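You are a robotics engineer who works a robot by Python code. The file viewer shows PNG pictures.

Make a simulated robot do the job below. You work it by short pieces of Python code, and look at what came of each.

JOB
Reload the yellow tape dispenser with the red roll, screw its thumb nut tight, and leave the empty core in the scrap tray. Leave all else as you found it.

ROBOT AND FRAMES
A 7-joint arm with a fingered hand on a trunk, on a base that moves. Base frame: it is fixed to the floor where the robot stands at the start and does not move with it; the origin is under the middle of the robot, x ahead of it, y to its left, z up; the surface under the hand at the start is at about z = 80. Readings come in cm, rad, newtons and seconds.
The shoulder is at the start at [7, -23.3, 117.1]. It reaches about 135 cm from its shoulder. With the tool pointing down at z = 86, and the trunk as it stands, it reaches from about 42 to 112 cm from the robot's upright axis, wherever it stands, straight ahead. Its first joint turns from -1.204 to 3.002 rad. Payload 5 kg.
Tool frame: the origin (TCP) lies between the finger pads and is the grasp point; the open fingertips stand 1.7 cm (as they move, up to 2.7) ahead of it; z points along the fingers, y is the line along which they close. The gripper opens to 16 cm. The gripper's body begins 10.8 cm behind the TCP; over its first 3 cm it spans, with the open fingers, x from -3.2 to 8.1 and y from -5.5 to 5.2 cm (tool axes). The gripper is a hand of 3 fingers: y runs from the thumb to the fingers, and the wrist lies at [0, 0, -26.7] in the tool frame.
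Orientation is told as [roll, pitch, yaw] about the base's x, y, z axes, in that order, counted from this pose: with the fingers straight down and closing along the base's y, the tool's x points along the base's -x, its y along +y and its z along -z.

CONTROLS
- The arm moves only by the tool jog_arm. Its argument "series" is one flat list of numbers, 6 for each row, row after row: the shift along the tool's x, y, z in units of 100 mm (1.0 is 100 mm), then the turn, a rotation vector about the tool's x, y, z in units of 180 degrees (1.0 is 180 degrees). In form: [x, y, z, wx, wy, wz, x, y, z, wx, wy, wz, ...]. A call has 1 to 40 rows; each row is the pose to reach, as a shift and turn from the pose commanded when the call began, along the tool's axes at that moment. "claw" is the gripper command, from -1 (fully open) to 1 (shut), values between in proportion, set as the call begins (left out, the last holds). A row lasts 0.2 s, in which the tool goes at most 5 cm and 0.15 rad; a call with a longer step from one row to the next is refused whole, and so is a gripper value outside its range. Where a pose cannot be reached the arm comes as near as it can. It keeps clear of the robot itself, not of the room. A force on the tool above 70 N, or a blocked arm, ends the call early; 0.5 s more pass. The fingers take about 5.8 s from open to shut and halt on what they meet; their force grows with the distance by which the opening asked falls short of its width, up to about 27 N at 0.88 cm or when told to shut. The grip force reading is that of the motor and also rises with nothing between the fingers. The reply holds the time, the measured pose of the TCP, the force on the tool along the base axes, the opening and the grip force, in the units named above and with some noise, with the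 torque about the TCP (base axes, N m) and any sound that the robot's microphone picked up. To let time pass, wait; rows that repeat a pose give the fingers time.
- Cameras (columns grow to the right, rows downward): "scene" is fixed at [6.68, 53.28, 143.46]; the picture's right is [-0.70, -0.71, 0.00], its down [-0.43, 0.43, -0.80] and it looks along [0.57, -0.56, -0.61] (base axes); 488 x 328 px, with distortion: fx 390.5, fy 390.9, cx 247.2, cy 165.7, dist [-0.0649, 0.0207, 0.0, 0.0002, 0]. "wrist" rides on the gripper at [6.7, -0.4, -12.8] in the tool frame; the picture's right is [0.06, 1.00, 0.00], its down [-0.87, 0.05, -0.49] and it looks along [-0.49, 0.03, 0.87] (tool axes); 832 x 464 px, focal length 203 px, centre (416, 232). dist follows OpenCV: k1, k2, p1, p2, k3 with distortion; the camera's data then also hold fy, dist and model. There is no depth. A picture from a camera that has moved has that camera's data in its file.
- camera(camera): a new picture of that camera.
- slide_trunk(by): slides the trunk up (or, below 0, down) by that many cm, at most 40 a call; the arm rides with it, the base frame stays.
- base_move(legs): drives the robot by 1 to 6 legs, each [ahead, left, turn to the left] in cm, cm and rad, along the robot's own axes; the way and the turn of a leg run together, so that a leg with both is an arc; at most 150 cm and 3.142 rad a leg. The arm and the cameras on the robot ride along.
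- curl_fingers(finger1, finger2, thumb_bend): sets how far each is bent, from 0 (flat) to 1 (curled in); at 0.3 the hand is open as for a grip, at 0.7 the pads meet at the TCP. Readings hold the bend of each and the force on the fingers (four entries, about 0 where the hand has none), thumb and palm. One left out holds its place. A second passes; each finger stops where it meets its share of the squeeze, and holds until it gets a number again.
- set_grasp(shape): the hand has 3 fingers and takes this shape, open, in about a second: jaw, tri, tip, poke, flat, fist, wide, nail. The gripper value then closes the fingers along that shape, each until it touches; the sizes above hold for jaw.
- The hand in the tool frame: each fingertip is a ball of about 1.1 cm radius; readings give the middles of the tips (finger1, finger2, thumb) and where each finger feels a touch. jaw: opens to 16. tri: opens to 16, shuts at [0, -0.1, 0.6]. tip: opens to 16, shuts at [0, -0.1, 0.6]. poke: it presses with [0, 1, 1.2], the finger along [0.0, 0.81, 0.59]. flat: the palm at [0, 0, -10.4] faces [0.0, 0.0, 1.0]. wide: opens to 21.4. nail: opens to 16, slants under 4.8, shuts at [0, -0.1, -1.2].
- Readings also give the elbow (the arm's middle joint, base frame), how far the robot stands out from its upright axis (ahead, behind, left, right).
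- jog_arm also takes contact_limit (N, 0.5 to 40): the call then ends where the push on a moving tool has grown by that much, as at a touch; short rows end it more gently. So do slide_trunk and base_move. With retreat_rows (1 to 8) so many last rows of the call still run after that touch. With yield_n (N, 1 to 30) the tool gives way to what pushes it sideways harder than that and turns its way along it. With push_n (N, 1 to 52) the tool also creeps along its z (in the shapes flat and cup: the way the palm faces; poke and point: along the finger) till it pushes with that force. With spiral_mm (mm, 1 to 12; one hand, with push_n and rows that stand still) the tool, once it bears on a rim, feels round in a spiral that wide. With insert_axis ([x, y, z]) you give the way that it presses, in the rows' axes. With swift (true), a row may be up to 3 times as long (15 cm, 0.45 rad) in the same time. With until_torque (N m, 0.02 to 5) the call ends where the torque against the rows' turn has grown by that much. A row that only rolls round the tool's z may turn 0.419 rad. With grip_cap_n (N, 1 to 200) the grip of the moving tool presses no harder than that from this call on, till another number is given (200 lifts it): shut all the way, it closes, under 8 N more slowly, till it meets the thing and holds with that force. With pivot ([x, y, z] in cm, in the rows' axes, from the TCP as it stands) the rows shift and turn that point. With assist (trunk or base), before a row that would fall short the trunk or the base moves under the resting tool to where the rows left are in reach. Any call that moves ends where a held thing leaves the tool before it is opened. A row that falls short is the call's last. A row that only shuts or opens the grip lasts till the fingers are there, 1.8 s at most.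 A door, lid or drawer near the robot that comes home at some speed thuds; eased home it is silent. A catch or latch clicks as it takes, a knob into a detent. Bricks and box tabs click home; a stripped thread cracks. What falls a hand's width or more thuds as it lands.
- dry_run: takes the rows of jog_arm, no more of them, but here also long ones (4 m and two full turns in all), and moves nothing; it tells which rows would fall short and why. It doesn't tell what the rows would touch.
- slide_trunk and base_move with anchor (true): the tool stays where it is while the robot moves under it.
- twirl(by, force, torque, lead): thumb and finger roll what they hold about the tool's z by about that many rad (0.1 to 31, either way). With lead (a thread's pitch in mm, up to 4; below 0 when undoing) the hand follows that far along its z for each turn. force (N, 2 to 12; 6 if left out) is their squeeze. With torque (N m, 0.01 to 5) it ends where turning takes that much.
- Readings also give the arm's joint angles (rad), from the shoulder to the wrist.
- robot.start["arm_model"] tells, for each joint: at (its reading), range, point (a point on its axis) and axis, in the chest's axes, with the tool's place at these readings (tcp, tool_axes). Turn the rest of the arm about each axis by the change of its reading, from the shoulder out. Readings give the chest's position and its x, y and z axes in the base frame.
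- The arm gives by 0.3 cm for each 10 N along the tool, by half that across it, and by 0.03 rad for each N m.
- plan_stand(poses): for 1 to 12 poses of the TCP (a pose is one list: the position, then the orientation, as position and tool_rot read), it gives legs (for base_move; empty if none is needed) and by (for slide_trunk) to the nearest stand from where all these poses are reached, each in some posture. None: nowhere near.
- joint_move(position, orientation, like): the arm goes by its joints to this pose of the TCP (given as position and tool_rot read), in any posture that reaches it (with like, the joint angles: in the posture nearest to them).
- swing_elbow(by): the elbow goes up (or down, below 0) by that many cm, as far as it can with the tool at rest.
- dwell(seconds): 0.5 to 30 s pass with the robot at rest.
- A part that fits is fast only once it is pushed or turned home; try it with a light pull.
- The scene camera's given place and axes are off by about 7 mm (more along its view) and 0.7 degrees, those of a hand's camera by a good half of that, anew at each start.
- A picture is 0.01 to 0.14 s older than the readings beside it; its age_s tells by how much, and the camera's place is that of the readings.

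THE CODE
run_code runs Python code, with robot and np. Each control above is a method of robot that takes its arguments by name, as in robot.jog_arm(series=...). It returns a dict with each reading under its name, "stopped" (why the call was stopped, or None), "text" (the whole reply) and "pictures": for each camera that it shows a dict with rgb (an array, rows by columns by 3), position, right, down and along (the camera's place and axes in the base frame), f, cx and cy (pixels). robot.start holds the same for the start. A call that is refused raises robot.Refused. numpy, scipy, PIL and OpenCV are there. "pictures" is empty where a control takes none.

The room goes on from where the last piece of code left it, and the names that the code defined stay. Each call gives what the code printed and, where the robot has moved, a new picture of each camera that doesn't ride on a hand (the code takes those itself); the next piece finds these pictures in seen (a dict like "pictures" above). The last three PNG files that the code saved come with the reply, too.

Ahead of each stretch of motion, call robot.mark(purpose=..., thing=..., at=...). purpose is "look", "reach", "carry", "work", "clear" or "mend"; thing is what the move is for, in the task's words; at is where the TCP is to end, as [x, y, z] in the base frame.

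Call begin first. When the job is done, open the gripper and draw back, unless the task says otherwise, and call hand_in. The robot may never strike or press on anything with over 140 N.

Request:
begin()

```text
The code runs in /workdir/runs/start0.
clock: 0.0
position: [60.38, 34.16, 110.81]
tool_rot: [0.0, 0.002, 0.001]
ft_force: [-0.6, -0.3, 0.6]
ft_torque: [-0.02, -0.02, 0.0]
opening: 15.99
grasp_force: 0.0
shape: jaw
bend: [0.3, 0.3, 0.3]
finger forces: [0.0, 0.0, 0.0, 0.1, 0.0, 0.0]
fingertips: [[1.42, 8.95, 0.66], [-1.54, 9.04, 0.71], [0.03, -9.25, 0.49]]
joint angles: [2.164, -0.194, -1.637, 1.442, -1.461, 0.597, 1.651]
elbow: [52.2, -8.79, 147.32]
trunk travel left (down, up): [-56.1, 37.9]
robot x, y, heading: [0.04, -0.12, 0.001]
stands out: [66.0, 28.0, 44.4, 31.4]
chest position: [0.4, 0.08, 116.99]
chest axes: [[1.0, 0.0, -0.0042], [0.0, 1.0, 0.0001], [0.0042, -0.0001, 1.0]]
at 0 s; pictures: scene
```

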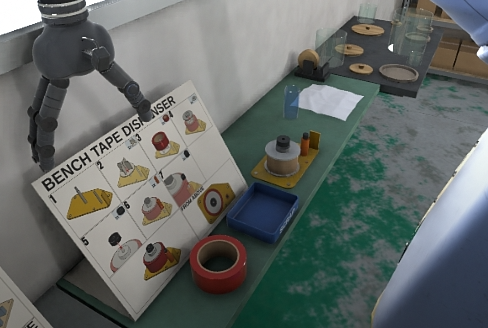

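```python
from PIL import Image
import cv2, json
print({k:v for k,v in robot.start.items() if k not in('pictures','text')})
s=robot.camera(camera='scene'); w=robot.camera(camera='wrist')
ps=s['pictures']['scene']; pw=w['pictures']['wrist']
print({k:v for k,v in ps.items() if k!='rgb'});print({k:v for k,v in pw.items() if k!='rgb'})
Image.fromarray(ps['rgb']).resize((488*3,328*3),Image.LANCZOS).save('s0.png')
Image.fromarray(pw['rgb']).resize((832*2,464*2),Image.LANCZOS).save('w0.png')
```

```text
{'stopped': None, 'clock': 0.0, 'position': [60.38, 34.16, 110.81], 'tool_rot': [0.0, 0.002, 0.001], 'ft_force': [-0.6, -0.3, 0.6], 'ft_torque': [-0.02, -0.02, 0.0], 'opening': 15.99, 'grasp_force': 0.0, 'shape': 'jaw', 'bend': [0.3, 0.3, 0.3], 'finger forces': [0.0, 0.0, 0.0, 0.1, 0.0, 0.0], 'fingertips': [[1.42, 8.95, 0.66], [-1.54, 9.04, 0.71], [0.03, -9.25, 0.49]], 'joint angles': [2.164, -0.194, -1.637, 1.442, -1.461, 0.597, 1.651], 'elbow': [52.2, -8.79, 147.32], 'trunk travel left (down, up)': [-56.1, 37.9], 'robot x, y, heading': [0.04, -0.12, 0.001], 'stands out': [66.0, 28.0, 44.4, 31.4], 'chest position': [0.4, 0.08, 116.99], 'chest axes': [[1.0, 0.0, -0.0042], [0.0, 1.0, 0.0001], [0.0042, -0.0001, 1.0]], 'arm_model': {'at': [2.16386, -0.19443, -1.63694, 1.44234, -1.46067, 0.5969, 1.65073], 'range': [[-1.15192, 2.96706], [-0.40143, 2.56563], [-2.56563, 2.56563], [0.03491, 2.51327], [-1.46608, 1.46608], [-2.00713, 2.00713], [-3.00197, 3.00197]], 'point': [[6.5, -14.52, 0.08], [6.5, -23.31, 0.08], [20.17, -20.05, 9.38], [51.6, -8.76, 30.46], [53.96, 33.72, 28.73], [59.29, 34.14, 20.98], [59.34, 34.14, 15.48]], 'axis': [[0.0, -1.0, 0.0001], [0.5625, -0.0001, -0.8268], [0.8112, 0.1933, 0.5518], [-0.5718, 0.065, 0.8178], [0.8202, 0.0663, 0.5682], [-0.0801, 0.9968, -0.0008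], [0.0075, -0.0002, -1.0]], 'slides': [False, False, False, False, False, False, False], 'tcp': [59.5, 34.14, -5.69], 'tool_axes': [[-1.0, -0.0002, -0.0075], [-0.0002, 1.0, -0.0002], [0.0075, -0.0002, -1.0]]}}
{'position': array([  6.68,  53.28, 143.46]), 'right': array([-0.7011, -0.7131,  0.    ]), 'down': array([-0.4325,  0.4252, -0.7951]), 'along': array([ 0.5669, -0.5574, -0.6065]), 'f': 390.5, 'cx': 247.2, 'cy': 165.7, 'fy': 390.9, 'dist': array([-0.0649,  0.0207,  0.    ,  0.0002,  0.    ]), 'model': 'radial', 'age_s': 0.028}
{'position': array([ 53.74,  33.65, 123.64]), 'right': array([-6.22e-02,  9.98e-01, -1.00e-04]), 'down': array([0.8694, 0.0543, 0.4911]), 'along': array([ 0.4901,  0.0304, -0.8711]), 'f': 202.9, 'cx': 416.0, 'cy': 232.0, 'age_s': 0.045}
at 0 s; pictures: s0.png, w0.png
```

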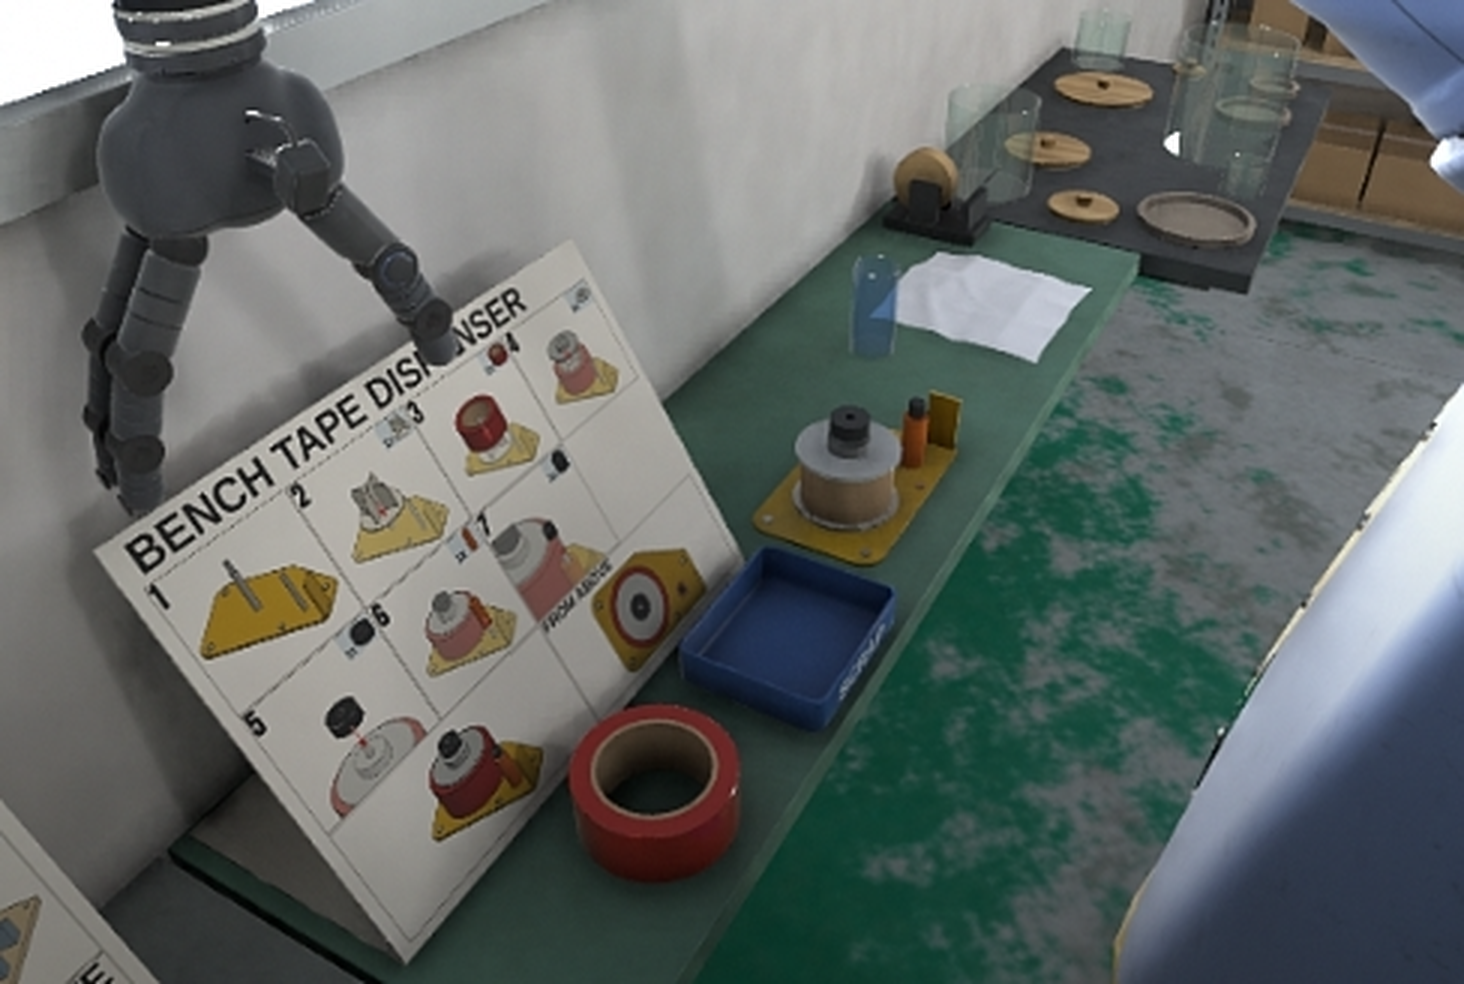

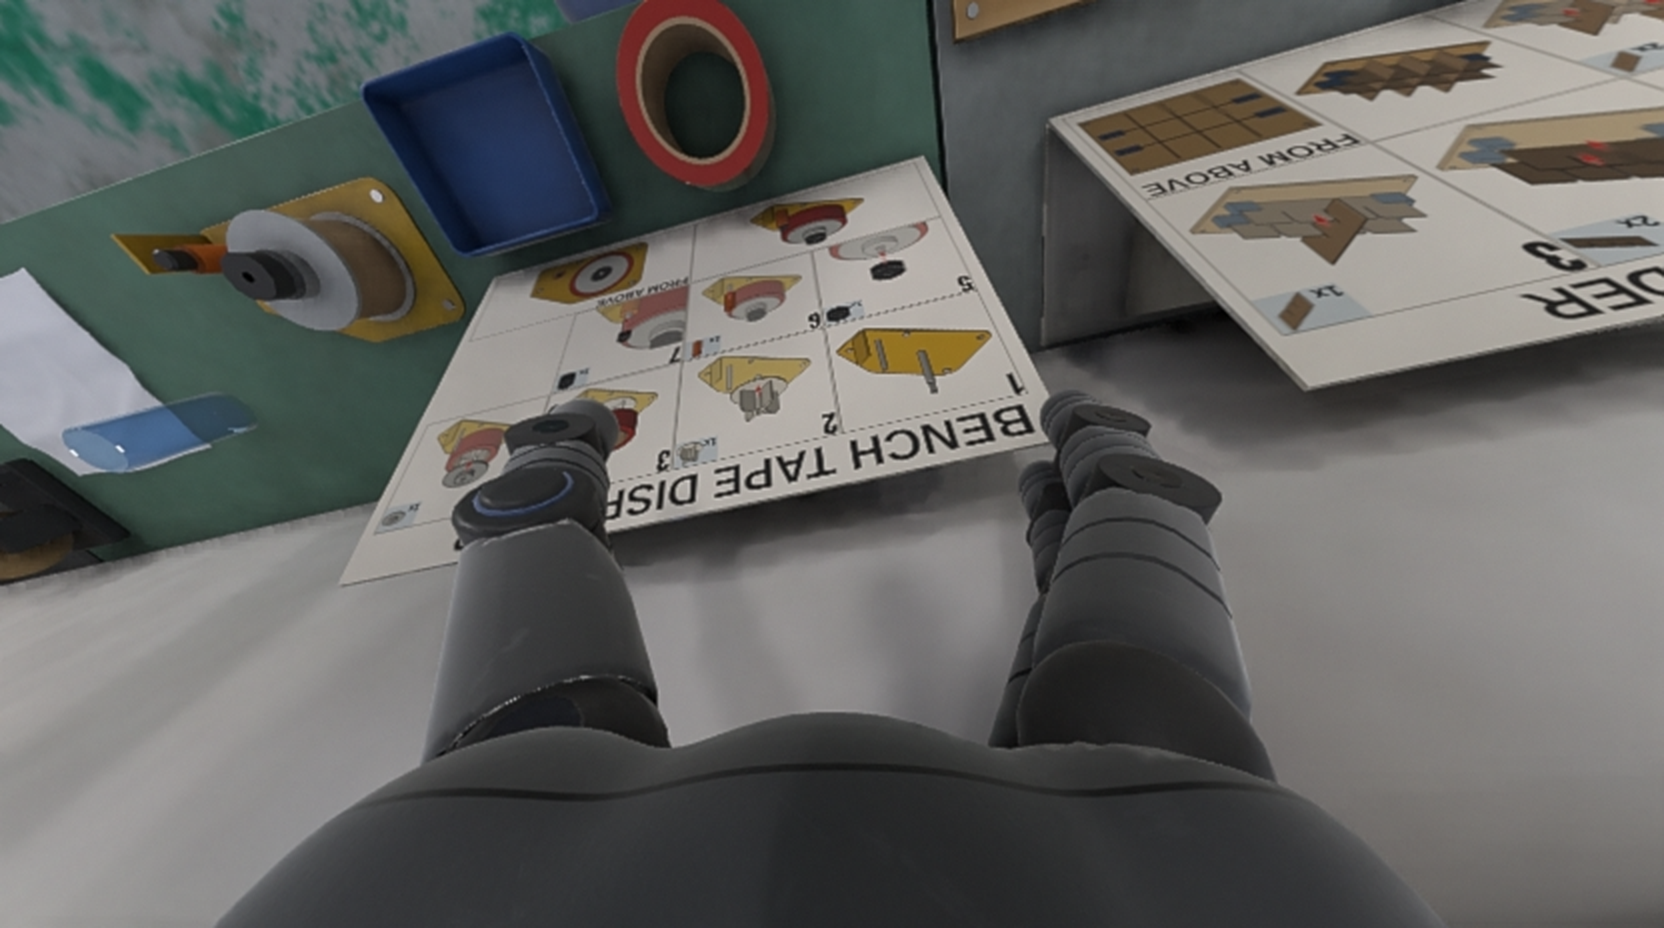

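```python
def grab(cam,n=6):
    ims=[];p=None
    for i in range(n):
        p=robot.camera(camera=cam)['pictures'][cam]; ims.append(p['rgb'].astype(float))
    p=dict(p); p['rgb']=np.clip(np.mean(ims,0),0,255).astype(np.uint8); return p
def crop(p,box,sc,name,rot=False,gamma=1.0,grid=0):
    im=p['rgb'] if isinstance(p,dict) else p
    im=(255*(im/255.)**gamma).astype(np.uint8)
    I=Image.fromarray(im).crop(box); I=I.resize((I.width*sc,I.height*sc),Image.BICUBIC)
    if grid:
        a=np.array(I)
        for x in range((box[0]//grid+1)*grid,box[2],grid):
            X=int((x-box[0]+.5)*sc); cv2.line(a,(X,0),(X,10),(255,255,0),1); cv2.putText(a,str(x),(X-12,22),0,0.4,(255,255,0),1)
            for y in range((box[1]//grid+1)*grid,box[3],grid):
                cv2.circle(a,(X,int((y-box[1]+.5)*sc)),1,(0,255,255),-1)
        for y in range((box[1]//grid+1)*grid,box[3],grid):
            Y=int((y-box[1]+.5)*sc); cv2.line(a,(0,Y),(10,Y),(255,255,0),1); cv2.putText(a,str(y),(12,Y+4),0,0.4,(255,255,0),1)
        I=Image.fromarray(a)
    if rot: I=I.rotate(180)
    I.save(name)
S0=grab('scene',10); W0=grab('wrist',10)
crop(S0,(25,75,255,325),5,'a.png')
crop(W0,(165,70,535,300),4,'b.png',rot=True)
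crop(S0,(240,115,335,200),12,'c.png',gamma=0.7,grid=10)
```

```text
at 0 s; pictures: a.png, b.png, c.png
```

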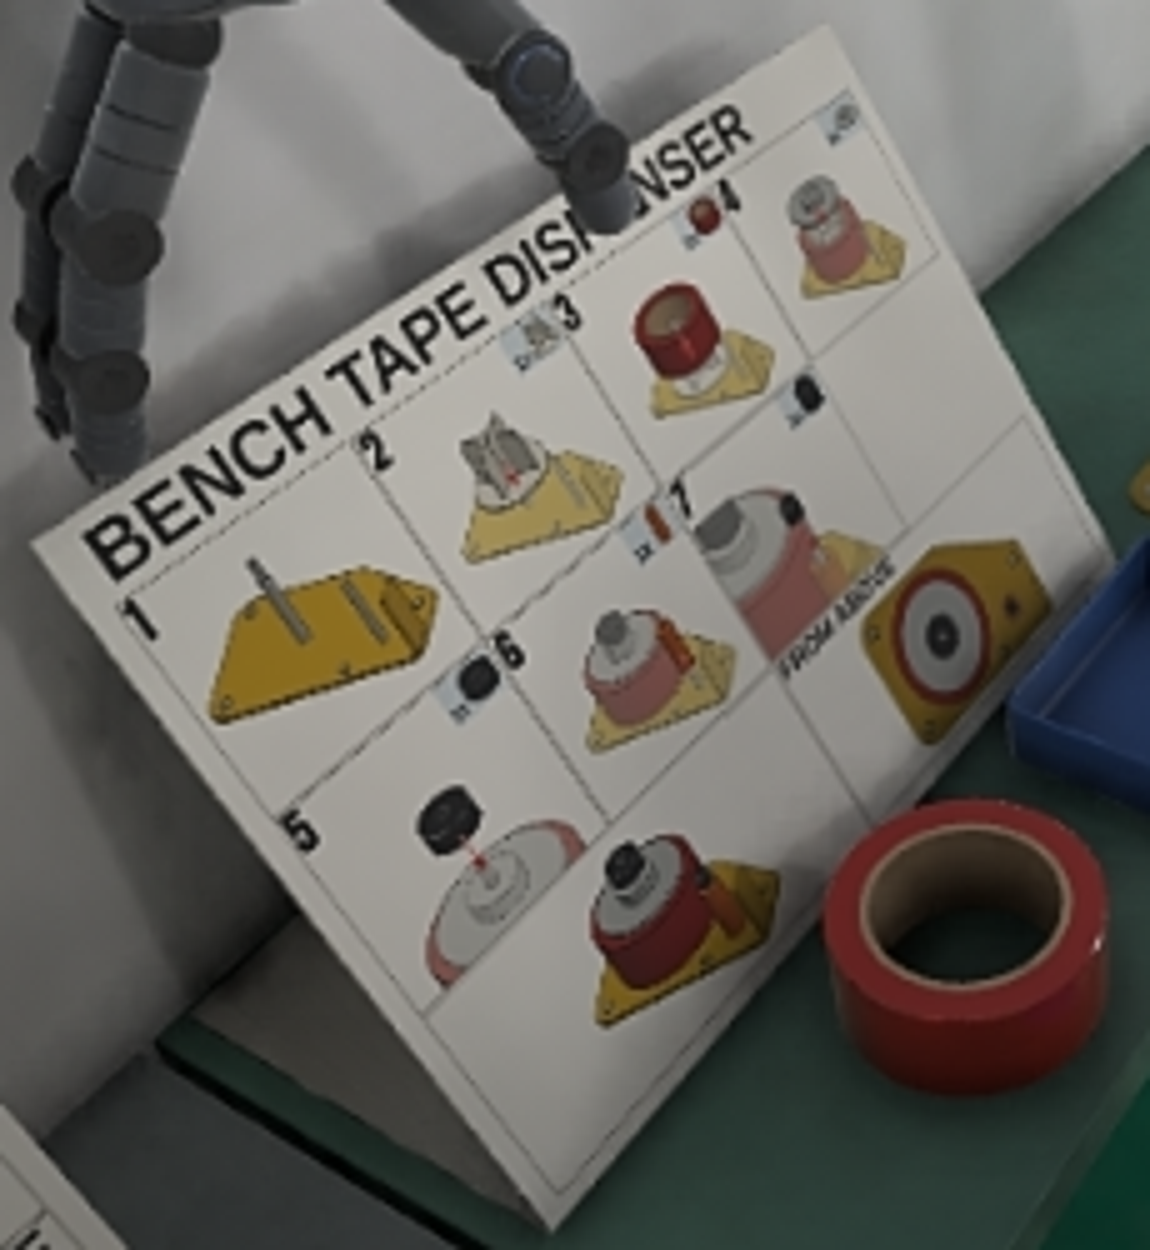

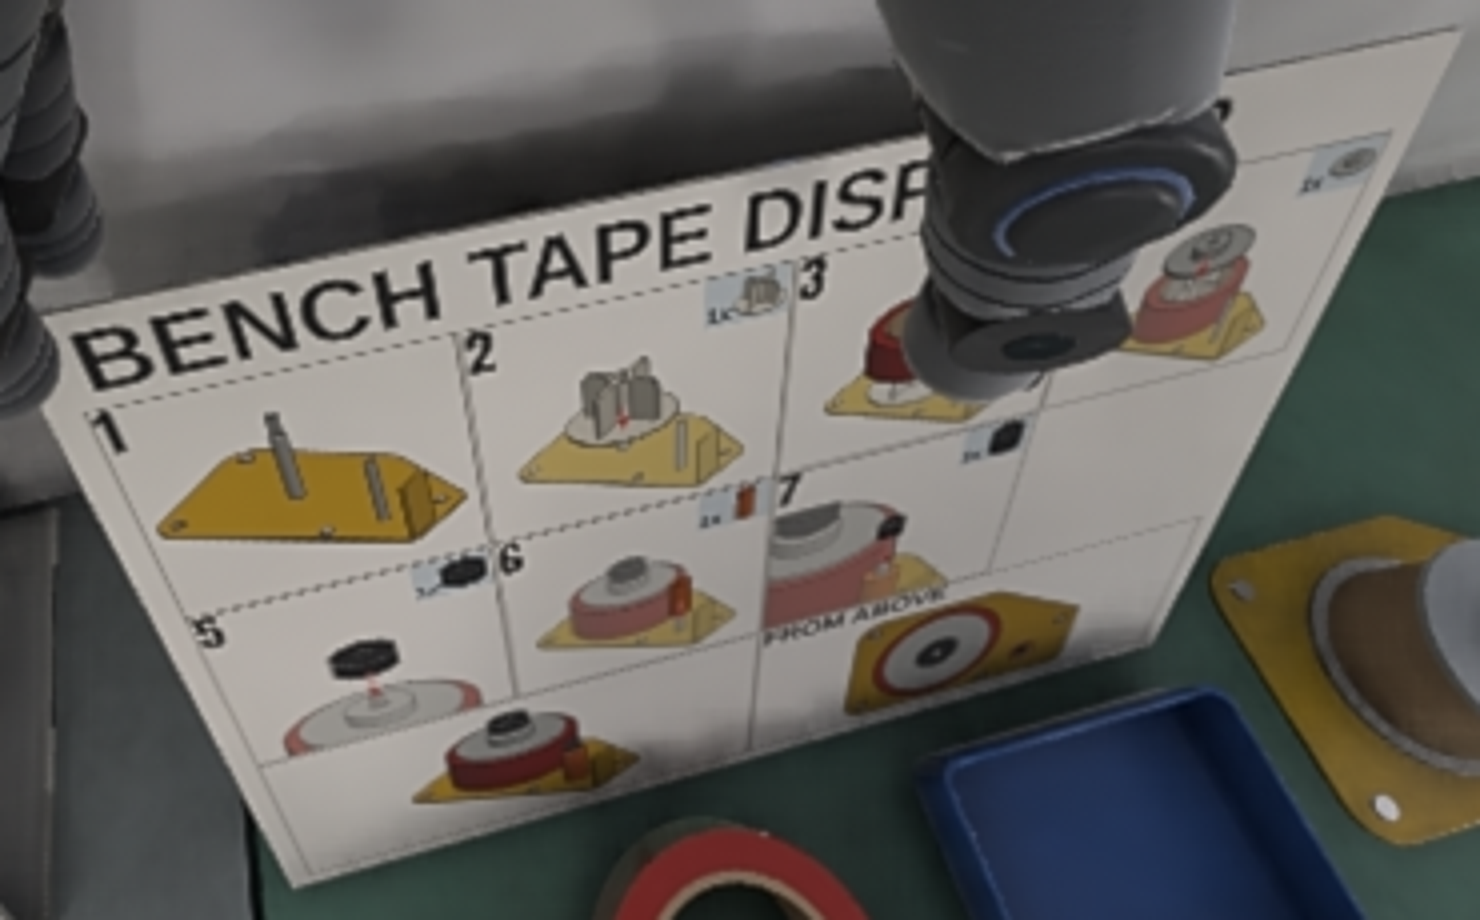

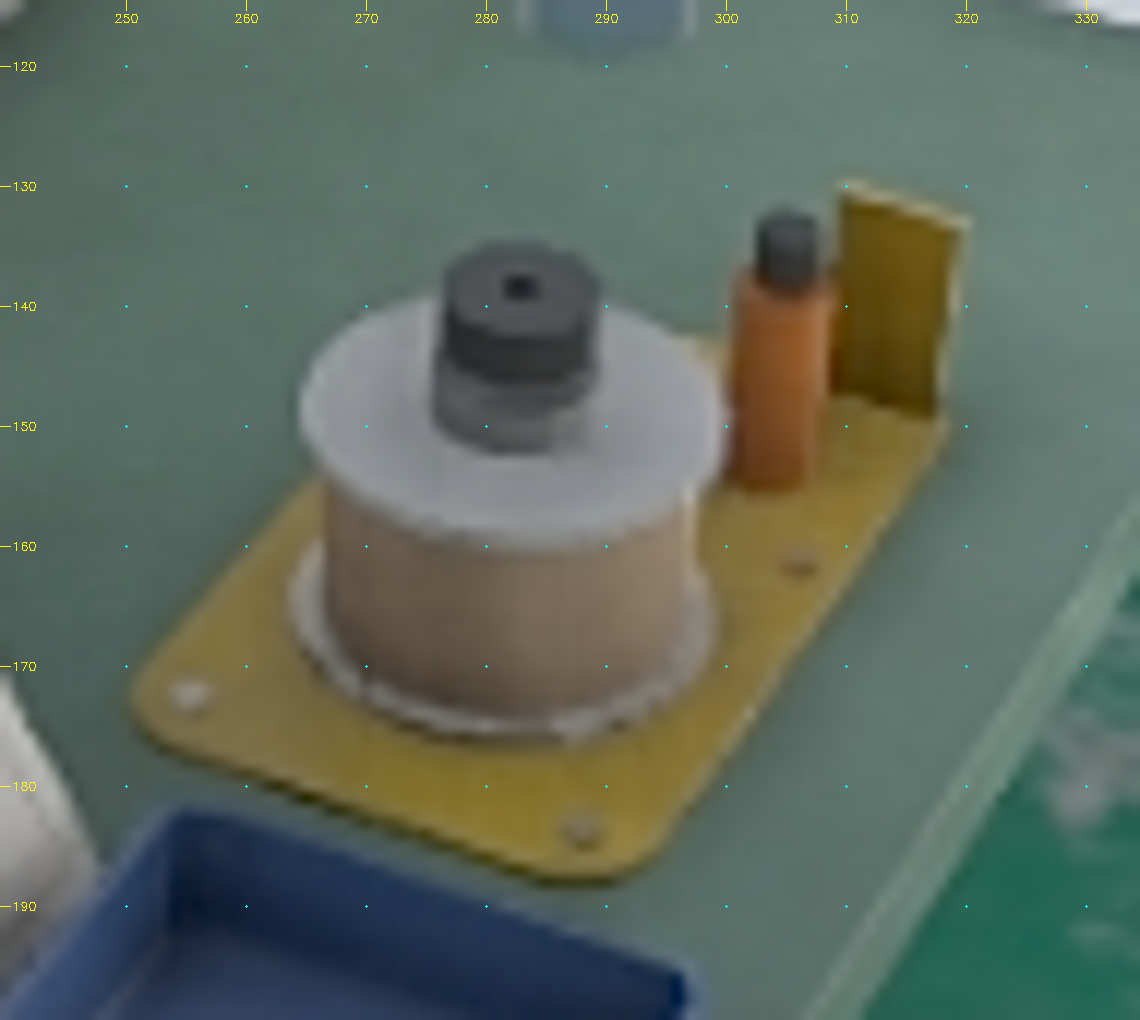

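```python
crop(W0,(45,70,245,190),7,'a.png',gamma=0.7,grid=10)
crop(W0,(170,0,400,140),6,'b.png',gamma=0.7,grid=10)
crop(S0,(180,175,310,305),9,'c.png',gamma=0.7,grid=10)
```

```text
at 0 s; pictures: a.png, b.png, c.png
```

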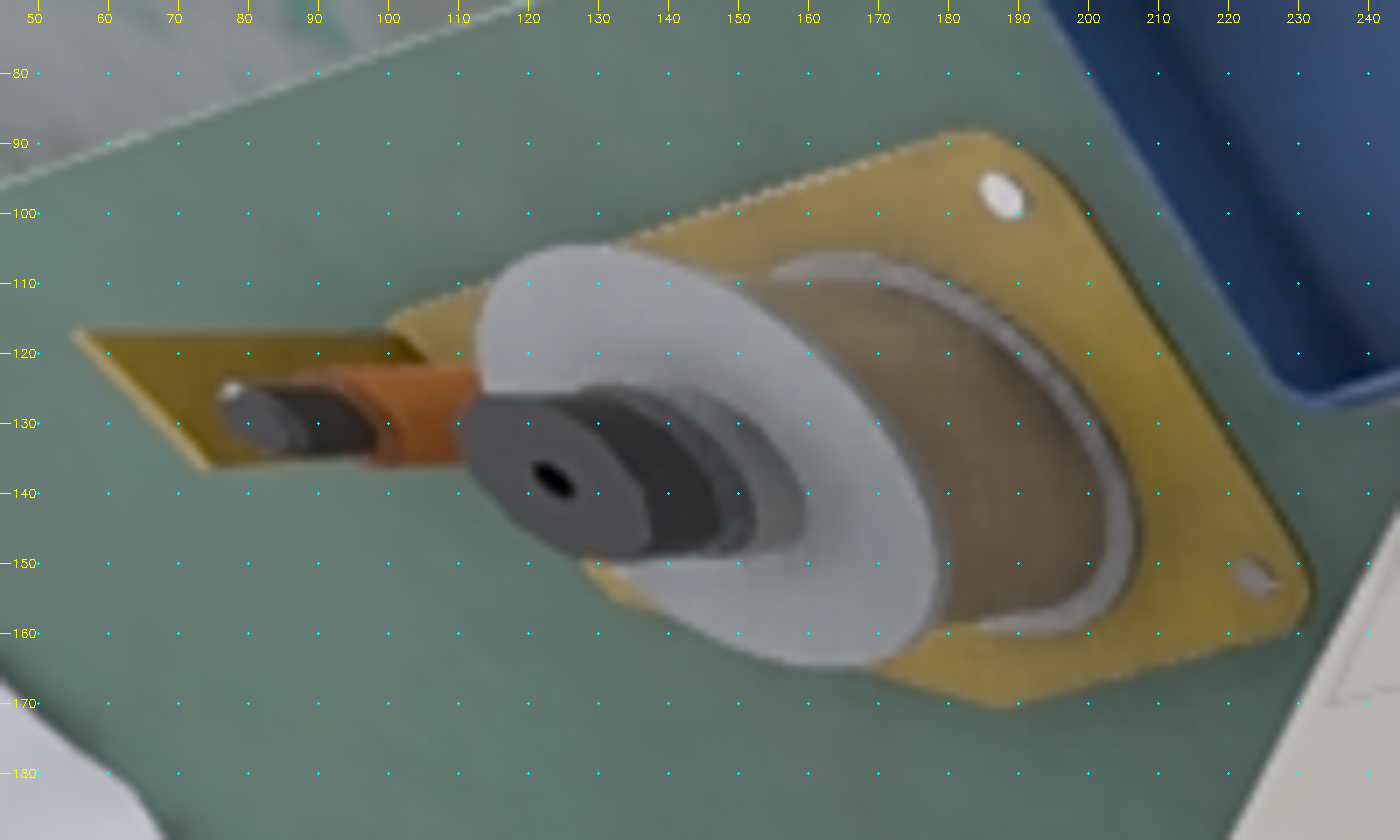

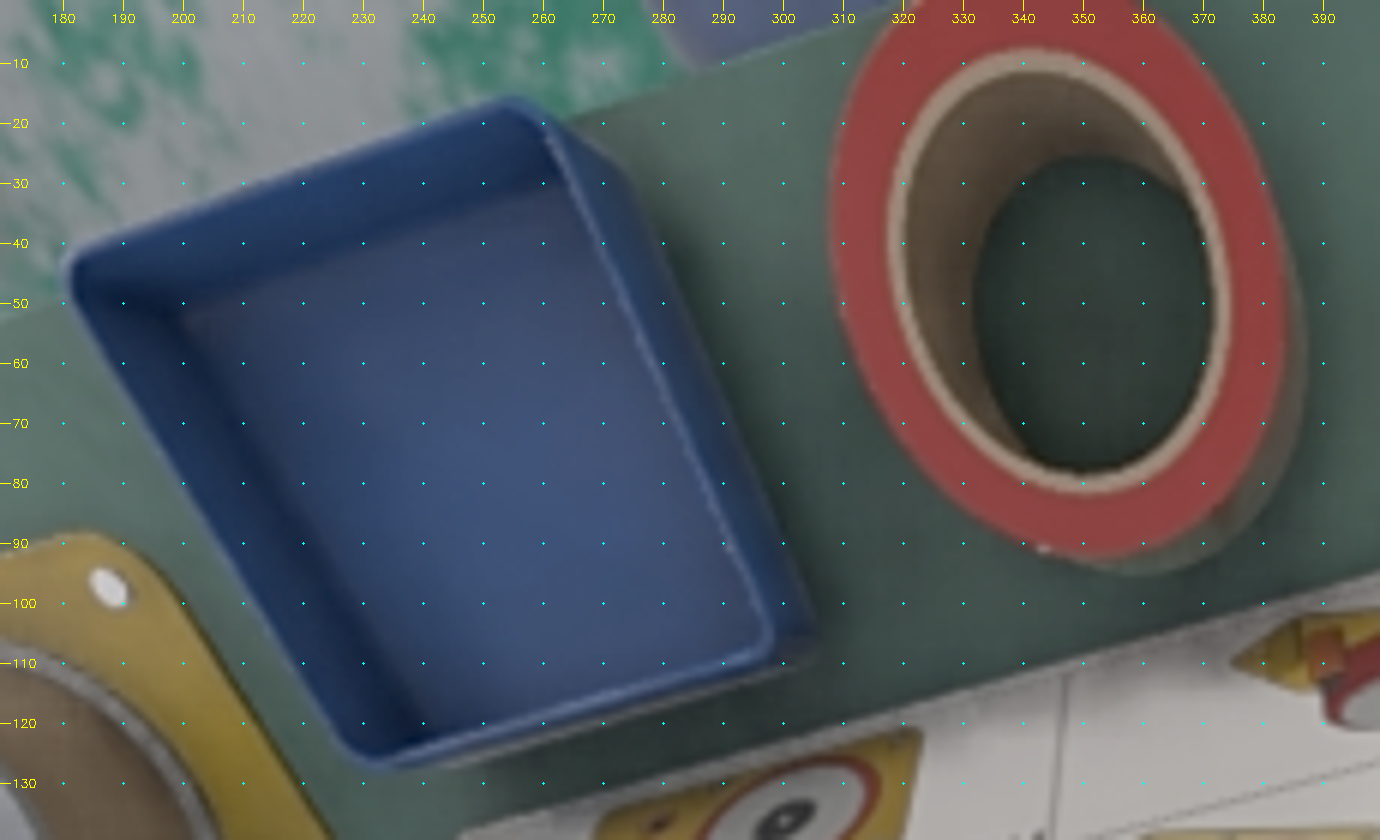

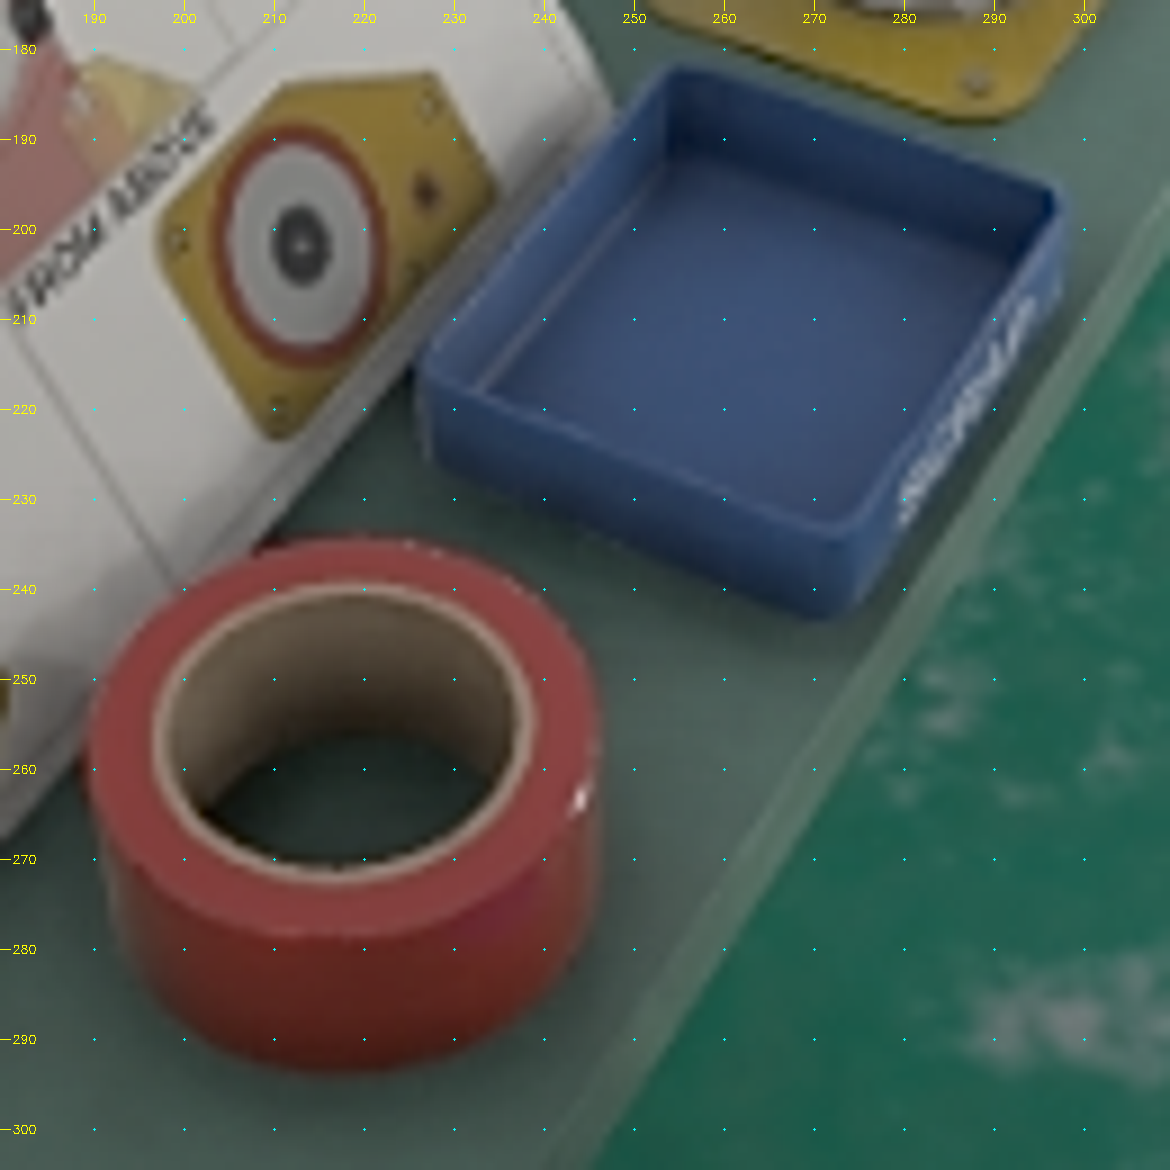

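```python
from scipy.spatial.transform import Rotation as Rot
from scipy.optimize import least_squares
np.set_printoptions(precision=3,suppress=True,linewidth=150)
def camR(p): return np.array([p['right'],p['down'],p['along']],float).T
def ray(p,u,v):
    K=np.array([[p['f'],0,p['cx']],[0,p.get('fy',p['f']),p['cy']],[0,0,1.]])
    if 'dist' in p:
        x,y=cv2.undistortPoints(np.array([[[u,v]]],float),K,np.array(p['dist'],float))[0,0]
    else: x,y=(u-p['cx'])/p['f'],(v-p['cy'])/p['f']
    d=camR(p)@np.array([x,y,1.]); return np.array(p['position'],float),d/np.linalg.norm(d)
def proj(p,X):
    X=np.atleast_2d(np.array(X,float)); c=(X-np.array(p['position']))@camR(p)
    x=c[:,0]/c[:,2]; y=c[:,1]/c[:,2]
    if 'dist' in p:
        k1,k2,p1,p2,k3=p['dist']; r2=x*x+y*y; g=1+k1*r2+k2*r2**2+k3*r2**3
        x,y=x*g+2*p1*x*y+p2*(r2+2*x*x), y*g+p1*(r2+2*y*y)+2*p2*x*y
    return np.c_[x*p['f']+p['cx'],y*p.get('fy',p['f'])+p['cy']]
def onz(p,u,v,z):
    o,d=ray(p,u,v); return o+d*(z-o[2])/d[2]
def tri(*obs):
    A=np.zeros((3,3));b=np.zeros(3);rs=[]
    for p,u,v in obs:
        o,d=ray(p,u,v); M=np.eye(3)-np.outer(d,d); A+=M;b+=M@o;rs.append((o,M))
    X=np.linalg.solve(A,b); return X,[round(float(np.linalg.norm(M@(X-o))),2) for o,M in rs]
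F={'nut':((282.8,138.4),(123.6,138.1)),'screwA':((287.9,183.6),(187.7,97.4)),'screwB':((255.3,172.3),(223.9,151.9)),
'cap':((305,133.8),(81.5,129.3)),'bl1':((320,132.8),(55.5,117)),'bl2':((309.3,129.8),(73.8,136.3)),
'roll':((217.8,255.8),(346.2,45.5)),'boardBL':((135.3,321),(460.7,77.8)),'boardTL':((31,183),(525,221.5)),'boardTR':((190.3,79.8),(170,292.5)),'boardBR':((247.7,187),(246,138))}
for k,(a,b) in F.items(): print(k,*tri((S0,*a),(W0,*b)))
for n,uv in {'tray':[(254,182),(298,196),(273,234),(226,216)]}.items():
    for q in uv: print(n,onz(S0,*q,83))
for q in [(180.5,43),(256,15),(298.5,108),(231,128)]: print('trayw',onz(W0,*q,83))
for q in [(243,300),(309,196),(379,85),(297,68),(223,132),(57,283)]: print('table',onz(S0,*q,80))
for q in [(290,115),(290,104),(345,120),(363,96),(312,84)]: print('cup,paper',onz(S0,*q,80))
# top-down mosaics
def ortho(p,z,x0,x1,y0,y1,sc=12):
    xs=x1-np.arange(int((x1-x0)*sc))/sc; ys=y1-np.arange(int((y1-y0)*sc))/sc
    X,Y=np.meshgrid(xs,ys,indexing='ij'); uv=proj(p,np.c_[X.ravel(),Y.ravel(),np.full(X.size,z)]).astype(np.float32)
    a=cv2.remap(p['rgb'],uv[:,0].reshape(X.shape),uv[:,1].reshape(X.shape),cv2.INTER_CUBIC)
    a=(255*(a/255.)**.7).astype(np.uint8)
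    st=5 if sc<30 else 1
    for x in range(int(np.ceil(x0/st))*st,int(x1)+1,st):
        cv2.putText(a,str(x),(2,int((x1-x)*sc)+4),0,.4,(255,255,0),1)
        for y in range(int(np.ceil(y0/st))*st,int(y1)+1,st):
            cv2.circle(a,(int(round((y1-y)*sc)),int(round((x1-x)*sc))),1,(0,255,255),-1)
            cv2.putText(a,str(y),(int((y1-y)*sc)-8,12),0,.4,(255,255,0),1)
    return a
Image.fromarray(np.vstack([ortho(S0,80,30,90,-60,50),ortho(W0,80,30,90,-60,50)])).save('a.png')
```

```text
nut [ 59.28  -11.113  89.201] [0.11, 0.11]
screwA [53.142 -6.839 80.518] [0.13, 0.13]
screwB [62.071 -4.187 80.497] [0.06, 0.06]
cap [ 58.675 -19.607  87.127] [0.18, 0.18]
bl1 [ 57.27  -24.57   85.791] [0.1, 0.1]
bl2 [ 60.003 -23.263  86.118] [0.11, 0.11]
roll [45.305 23.069 84.718] [0.1, 0.1]
boardBL [47.339 41.027 80.194] [0.09, 0.09]
boardTL [ 62.178  45.191 105.517] [0.15, 0.15]
boardTR [ 73.957   5.147 105.713] [0.15, 0.15]
boardBR [59.2    1.321 80.625] [0.17, 0.17]
tray [57.404  1.097 83.   ]
tray [46.671 -2.572 83.   ]
tray [42.737 10.298 83.   ]
tray [53.524 13.722 83.   ]
trayw [46.167 -2.404 83.   ]
trayw [42.369  9.938 83.   ]
trayw [53.559 13.499 83.   ]
trayw [57.403  0.805 83.   ]
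table [37.254 24.314 80.   ]
table [46.769 -7.255 80.   ]
table [ 66.884 -74.729  80.   ]
table [ 98.051 -64.596  80.   ]
table [ 83.093 -11.591  80.   ]
table [65.138 47.846 80.   ]
cup,paper [ 75.554 -33.859  80.   ]
cup,paper [ 80.384 -39.527  80.   ]
cup,paper [ 61.258 -44.03   80.   ]
cup,paper [ 66.237 -62.622  80.   ]
cup,paper [ 84.761 -57.238  80.   ]
at 0 s; pictures: a.png
```

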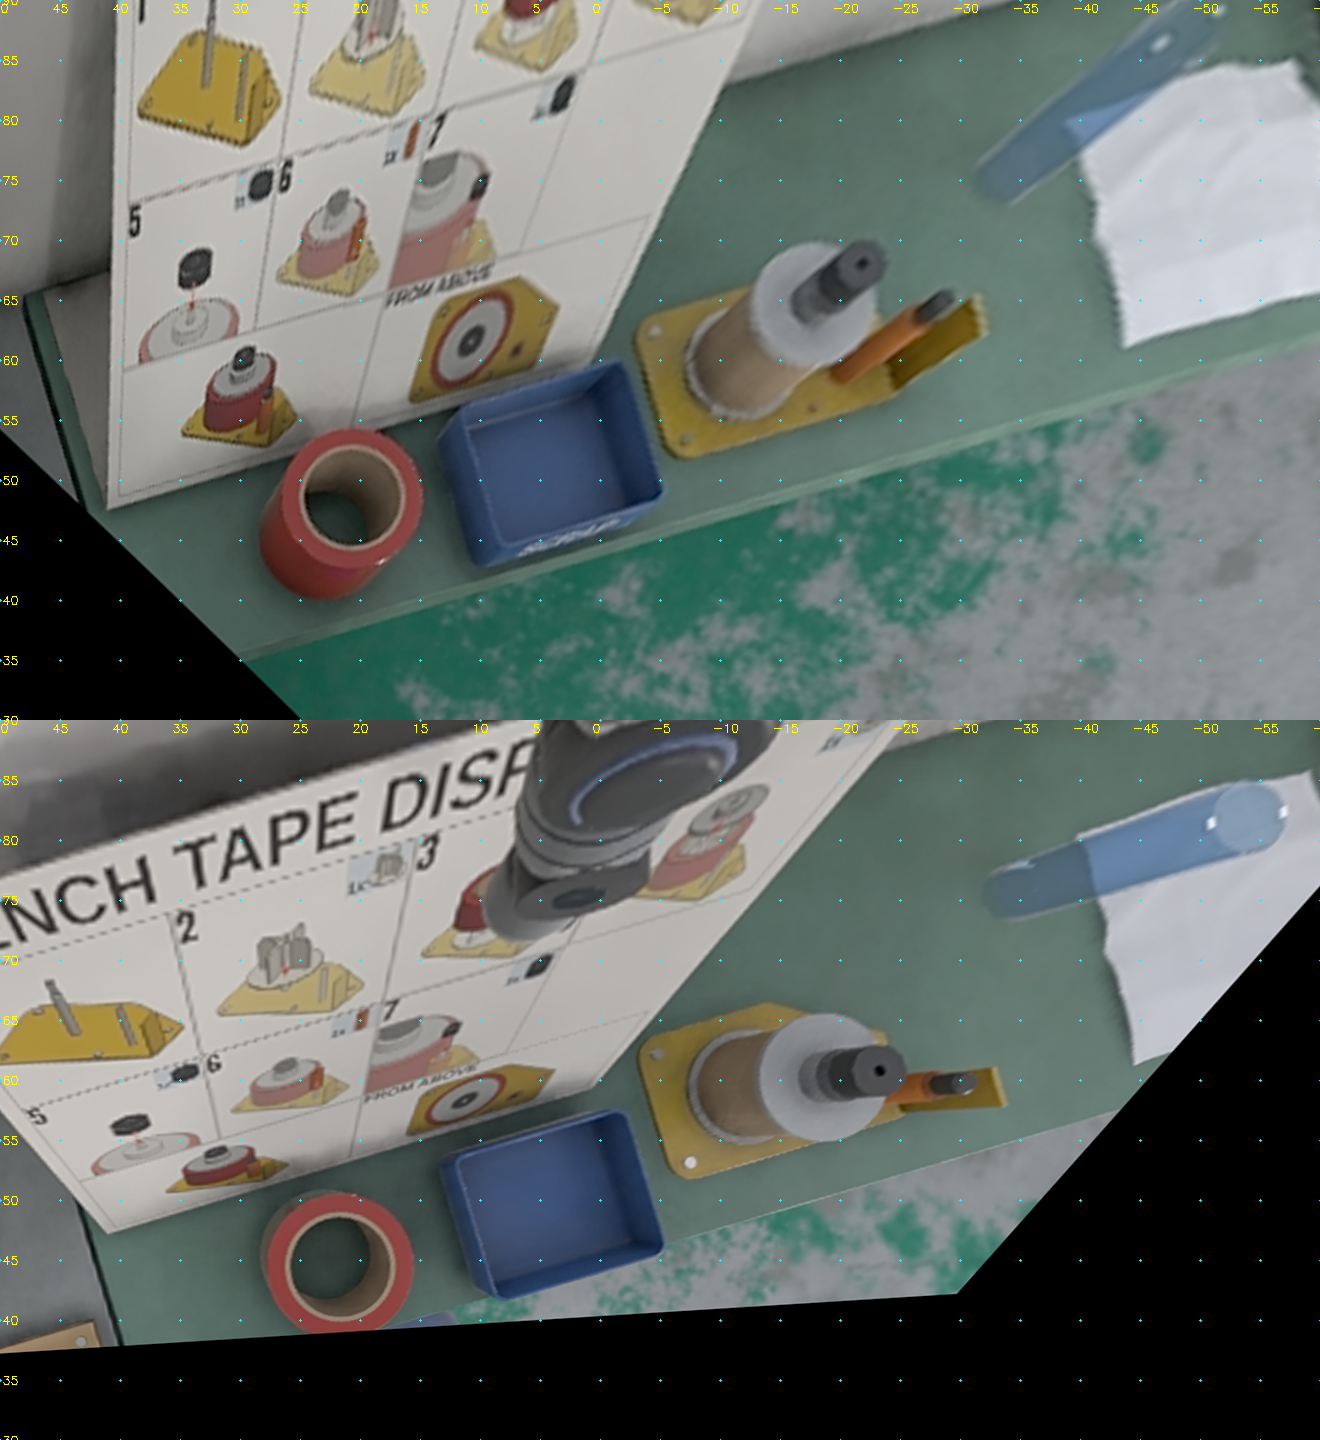

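```python
R0=np.diag([-1.,1,-1])
def Rof(rpy): return Rot.from_euler('xyz',rpy).as_matrix()@R0
def state(n=6):
    rs=[robot.camera(camera='scene') for i in range(n)]
    return rs
r=robot.camera(camera='wrist'); print(r.keys()); print(r['text'])
def rows_for(P0,Rs,poses):
    out=[]
    for P,R in poses:
        out+=list(Rs.T@(np.array(P)-P0)/10)+list(Rot.from_matrix(Rs.T@R).as_rotvec()/np.pi)
    return [float(x) for x in out]
P0=np.array(robot.start['position']);Rs=Rof(robot.start['tool_rot'])
for yaw in (0,0.3,0.6):
    seq=[([59.3,-11.1,97],Rof([0,0,yaw])),([59.3,-11.1,89],Rof([0,0,yaw])),([70,-10,95],Rof([0,0,yaw])),([70,-10,81.5],Rof([0,0,yaw])),([70,-22,81.5],Rof([0,0,yaw])),([59.3,-11.1,84],Rof([0,0,.6])),([50,5.5,84],Rof([0,0,.6])),([45.3,23,83],Rof([0,0,.6]))]
    print(yaw,robot.dry_run(series=rows_for(P0,Rs,seq))['text'])
```

```text
dict_keys(['stopped', 'text', 'taken', 'pictures'])
taken
0 every row is in reach
fingertips at the last pose, as now bent (base frame): [[39.0, 29.6, 82.3], [41.4, 31.3, 82.3], [50.5, 15.4, 82.5]]
0.3 every row is in reach
fingertips at the last pose, as now bent (base frame): [[39.0, 29.6, 82.3], [41.4, 31.3, 82.3], [50.5, 15.4, 82.5]]
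0.6 every row is in reach
fingertips at the last pose, as now bent (base frame): [[39.0, 29.6, 82.3], [41.4, 31.3, 82.3], [50.5, 15.4, 82.5]]
at 0 s; pictures: scene
```

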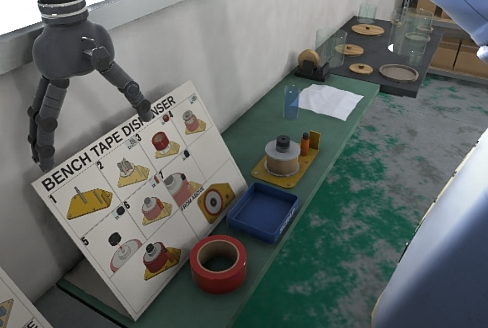

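```python
CMD={'P':np.array(robot.start['position'],float),'R':Rof([0,0,0])}
LAST={}
KEYS=['stopped','clock','position','tool_rot','ft_force','ft_torque','opening','grasp_force','finger forces','fingertips','joint angles']
def show(r):
    LAST['r']=r; print(r['text'])
def claw(op): return float(np.clip(1-op/8,-1,1))
def path(P0,pts,step=3.5,rad=4,nmin=2):
    pts=[np.array(P0,float)]+[np.array(p,float) for p in pts]; D=[pts[0]]
    for i in range(1,len(pts)-1):
        a,b,c=pts[i-1:i+2]; la=np.linalg.norm(a-b); lc=np.linalg.norm(c-b)
        ra=min(rad,la*(.5)); rc=min(rad,lc*.5)
        A=b+(a-b)/la*ra; C=b+(c-b)/lc*rc
        for t in np.linspace(0,1,20): D.append((1-t)**2*A+2*t*(1-t)*b+t*t*C)
    D.append(pts[-1]); D=np.array(D); s=np.r_[0,np.cumsum(np.linalg.norm(np.diff(D,axis=0),axis=1))]; L=s[-1]
    n=nmin
    while True:
        v=np.minimum(1,np.minimum((np.arange(n)+1)/3.,(n-np.arange(n))/3.5)); f=np.cumsum(v)/v.sum()
        if L*v.max()/v.sum()<=step: break
        n+=1
    return np.array([np.interp(f*L,s,D[:,k]) for k in range(3)]).T,f
def go(pts,rpy=None,step=3.5,rad=4,hold=0,nmin=2,frot=(0,1),quiet=False,**kw):
    Rt=CMD['R'] if rpy is None else Rof(rpy)
    rv=Rot.from_matrix(CMD['R'].T@Rt).as_rotvec()
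    while True:
        Ps,f=path(CMD['P'],pts,step,rad,nmin); g=np.clip((f-frot[0])/(frot[1]-frot[0]),0,1)
        if np.max(np.diff(np.r_[0,g]))*np.linalg.norm(rv)<.14: break
        nmin=len(f)+1
    poses=[(P,CMD['R']@Rot.from_rotvec(rv*x).as_matrix()) for P,x in zip(Ps,g)]; poses+=[poses[-1]]*hold
    r=robot.jog_arm(series=rows_for(CMD['P'],CMD['R'],poses),**kw)
    if r['stopped'] or 'push_n' in kw or 'yield_n' in kw: sync(r)
    else: CMD['P']=Ps[-1].copy(); CMD['R']=Rt
    LAST['r']=r
    if not quiet: show(r); print('cmd',CMD['P'])
    return r
def sync(r,rot=True):
    CMD['P']=np.array(r['position'],float)
    if rot: CMD['R']=Rof(r['tool_rot'])
VIEWS={'W0':(W0,robot.start)}
def wview(name,n=6):
    p=grab('wrist',n); VIEWS[name]=(p,LAST['r']); return p
robot.mark(purpose='reach',thing='thumb nut',at=[59.3,-11.1,89.2])
show(robot.set_grasp(shape='tip'))
r=go([[59.3,-11.1,103],[59.3,-11.1,96]],step=4.5,rad=8,hold=1,claw=claw(6))
W1=wview('W1'); crop(W1,(0,0,832,464),2,'a.png',gamma=.8)
```

```text
clock: 0.9
position: [60.36, 34.15, 110.81]
tool_rot: [0.0, 0.002, 0.001]
ft_force: [-0.2, -0.4, -0.4]
ft_torque: [0.03, 0.01, -0.03]
opening: 15.99
grasp_force: 0.1
shape: tip
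bend: [0.3, 0.3, 0.3]
finger forces: [0.1, 0.1, 0.0, 0.0, 0.0, 0.0]
fingertips: [[1.42, 8.95, 0.66], [-1.54, 9.04, 0.71], [0.03, -9.25, 0.49]]
joint angles: [2.164, -0.194, -1.637, 1.442, -1.461, 0.597, 1.651]
elbow: [52.1, -8.91, 146.85]
trunk travel left (down, up): [-56.1, 37.9]
robot x, y, heading: [0.04, -0.12, 0.001]
stands out: [66.0, 28.0, 44.3, 31.4]
chest position: [0.4, 0.08, 116.99]
chest axes: [[1.0, 0.0, -0.0043], [0.0, 1.0, 0.0001], [0.0043, -0.0001, 1.0]]
clock: 5.0
position: [59.3, -11.09, 96.15]
tool_rot: [0.0, 0.002, 0.001]
ft_force: [-0.2, -0.7, 0.0]
ft_torque: [0.01, 0.02, -0.01]
opening: 6.02
grasp_force: 0.2
shape: tip
bend: [0.55, 0.55, 0.55]
finger forces: [0.0, 0.0, 0.0, 0.0, 0.0, 0.0]
fingertips: [[1.5, 3.97, 0.65], [-1.43, 4.02, 0.58], [0.11, -4.16, 0.51]]
joint angles: [2.231, 0.557, -2.039, 2.218, -1.166, 0.382, 1.609]
elbow: [46.97, -50.11, 145.67]
joints allow a turn about the tool's z of: [1.396, -4.538]
trunk travel left (down, up): [-56.1, 37.9]
robot x, y, heading: [0.04, -0.12, 0.001]
stands out: [64.5, 28.0, 28.0, 59.9]
chest position: [0.54, -0.28, 117.06]
chest axes: [[1.0, 0.0001, -0.004], [0.0, 1.0, 0.0033], [0.004, -0.0033, 1.0]]
cmd [ 59.3 -11.1  96. ]
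at 5 s; pictures: scene, a.png
```

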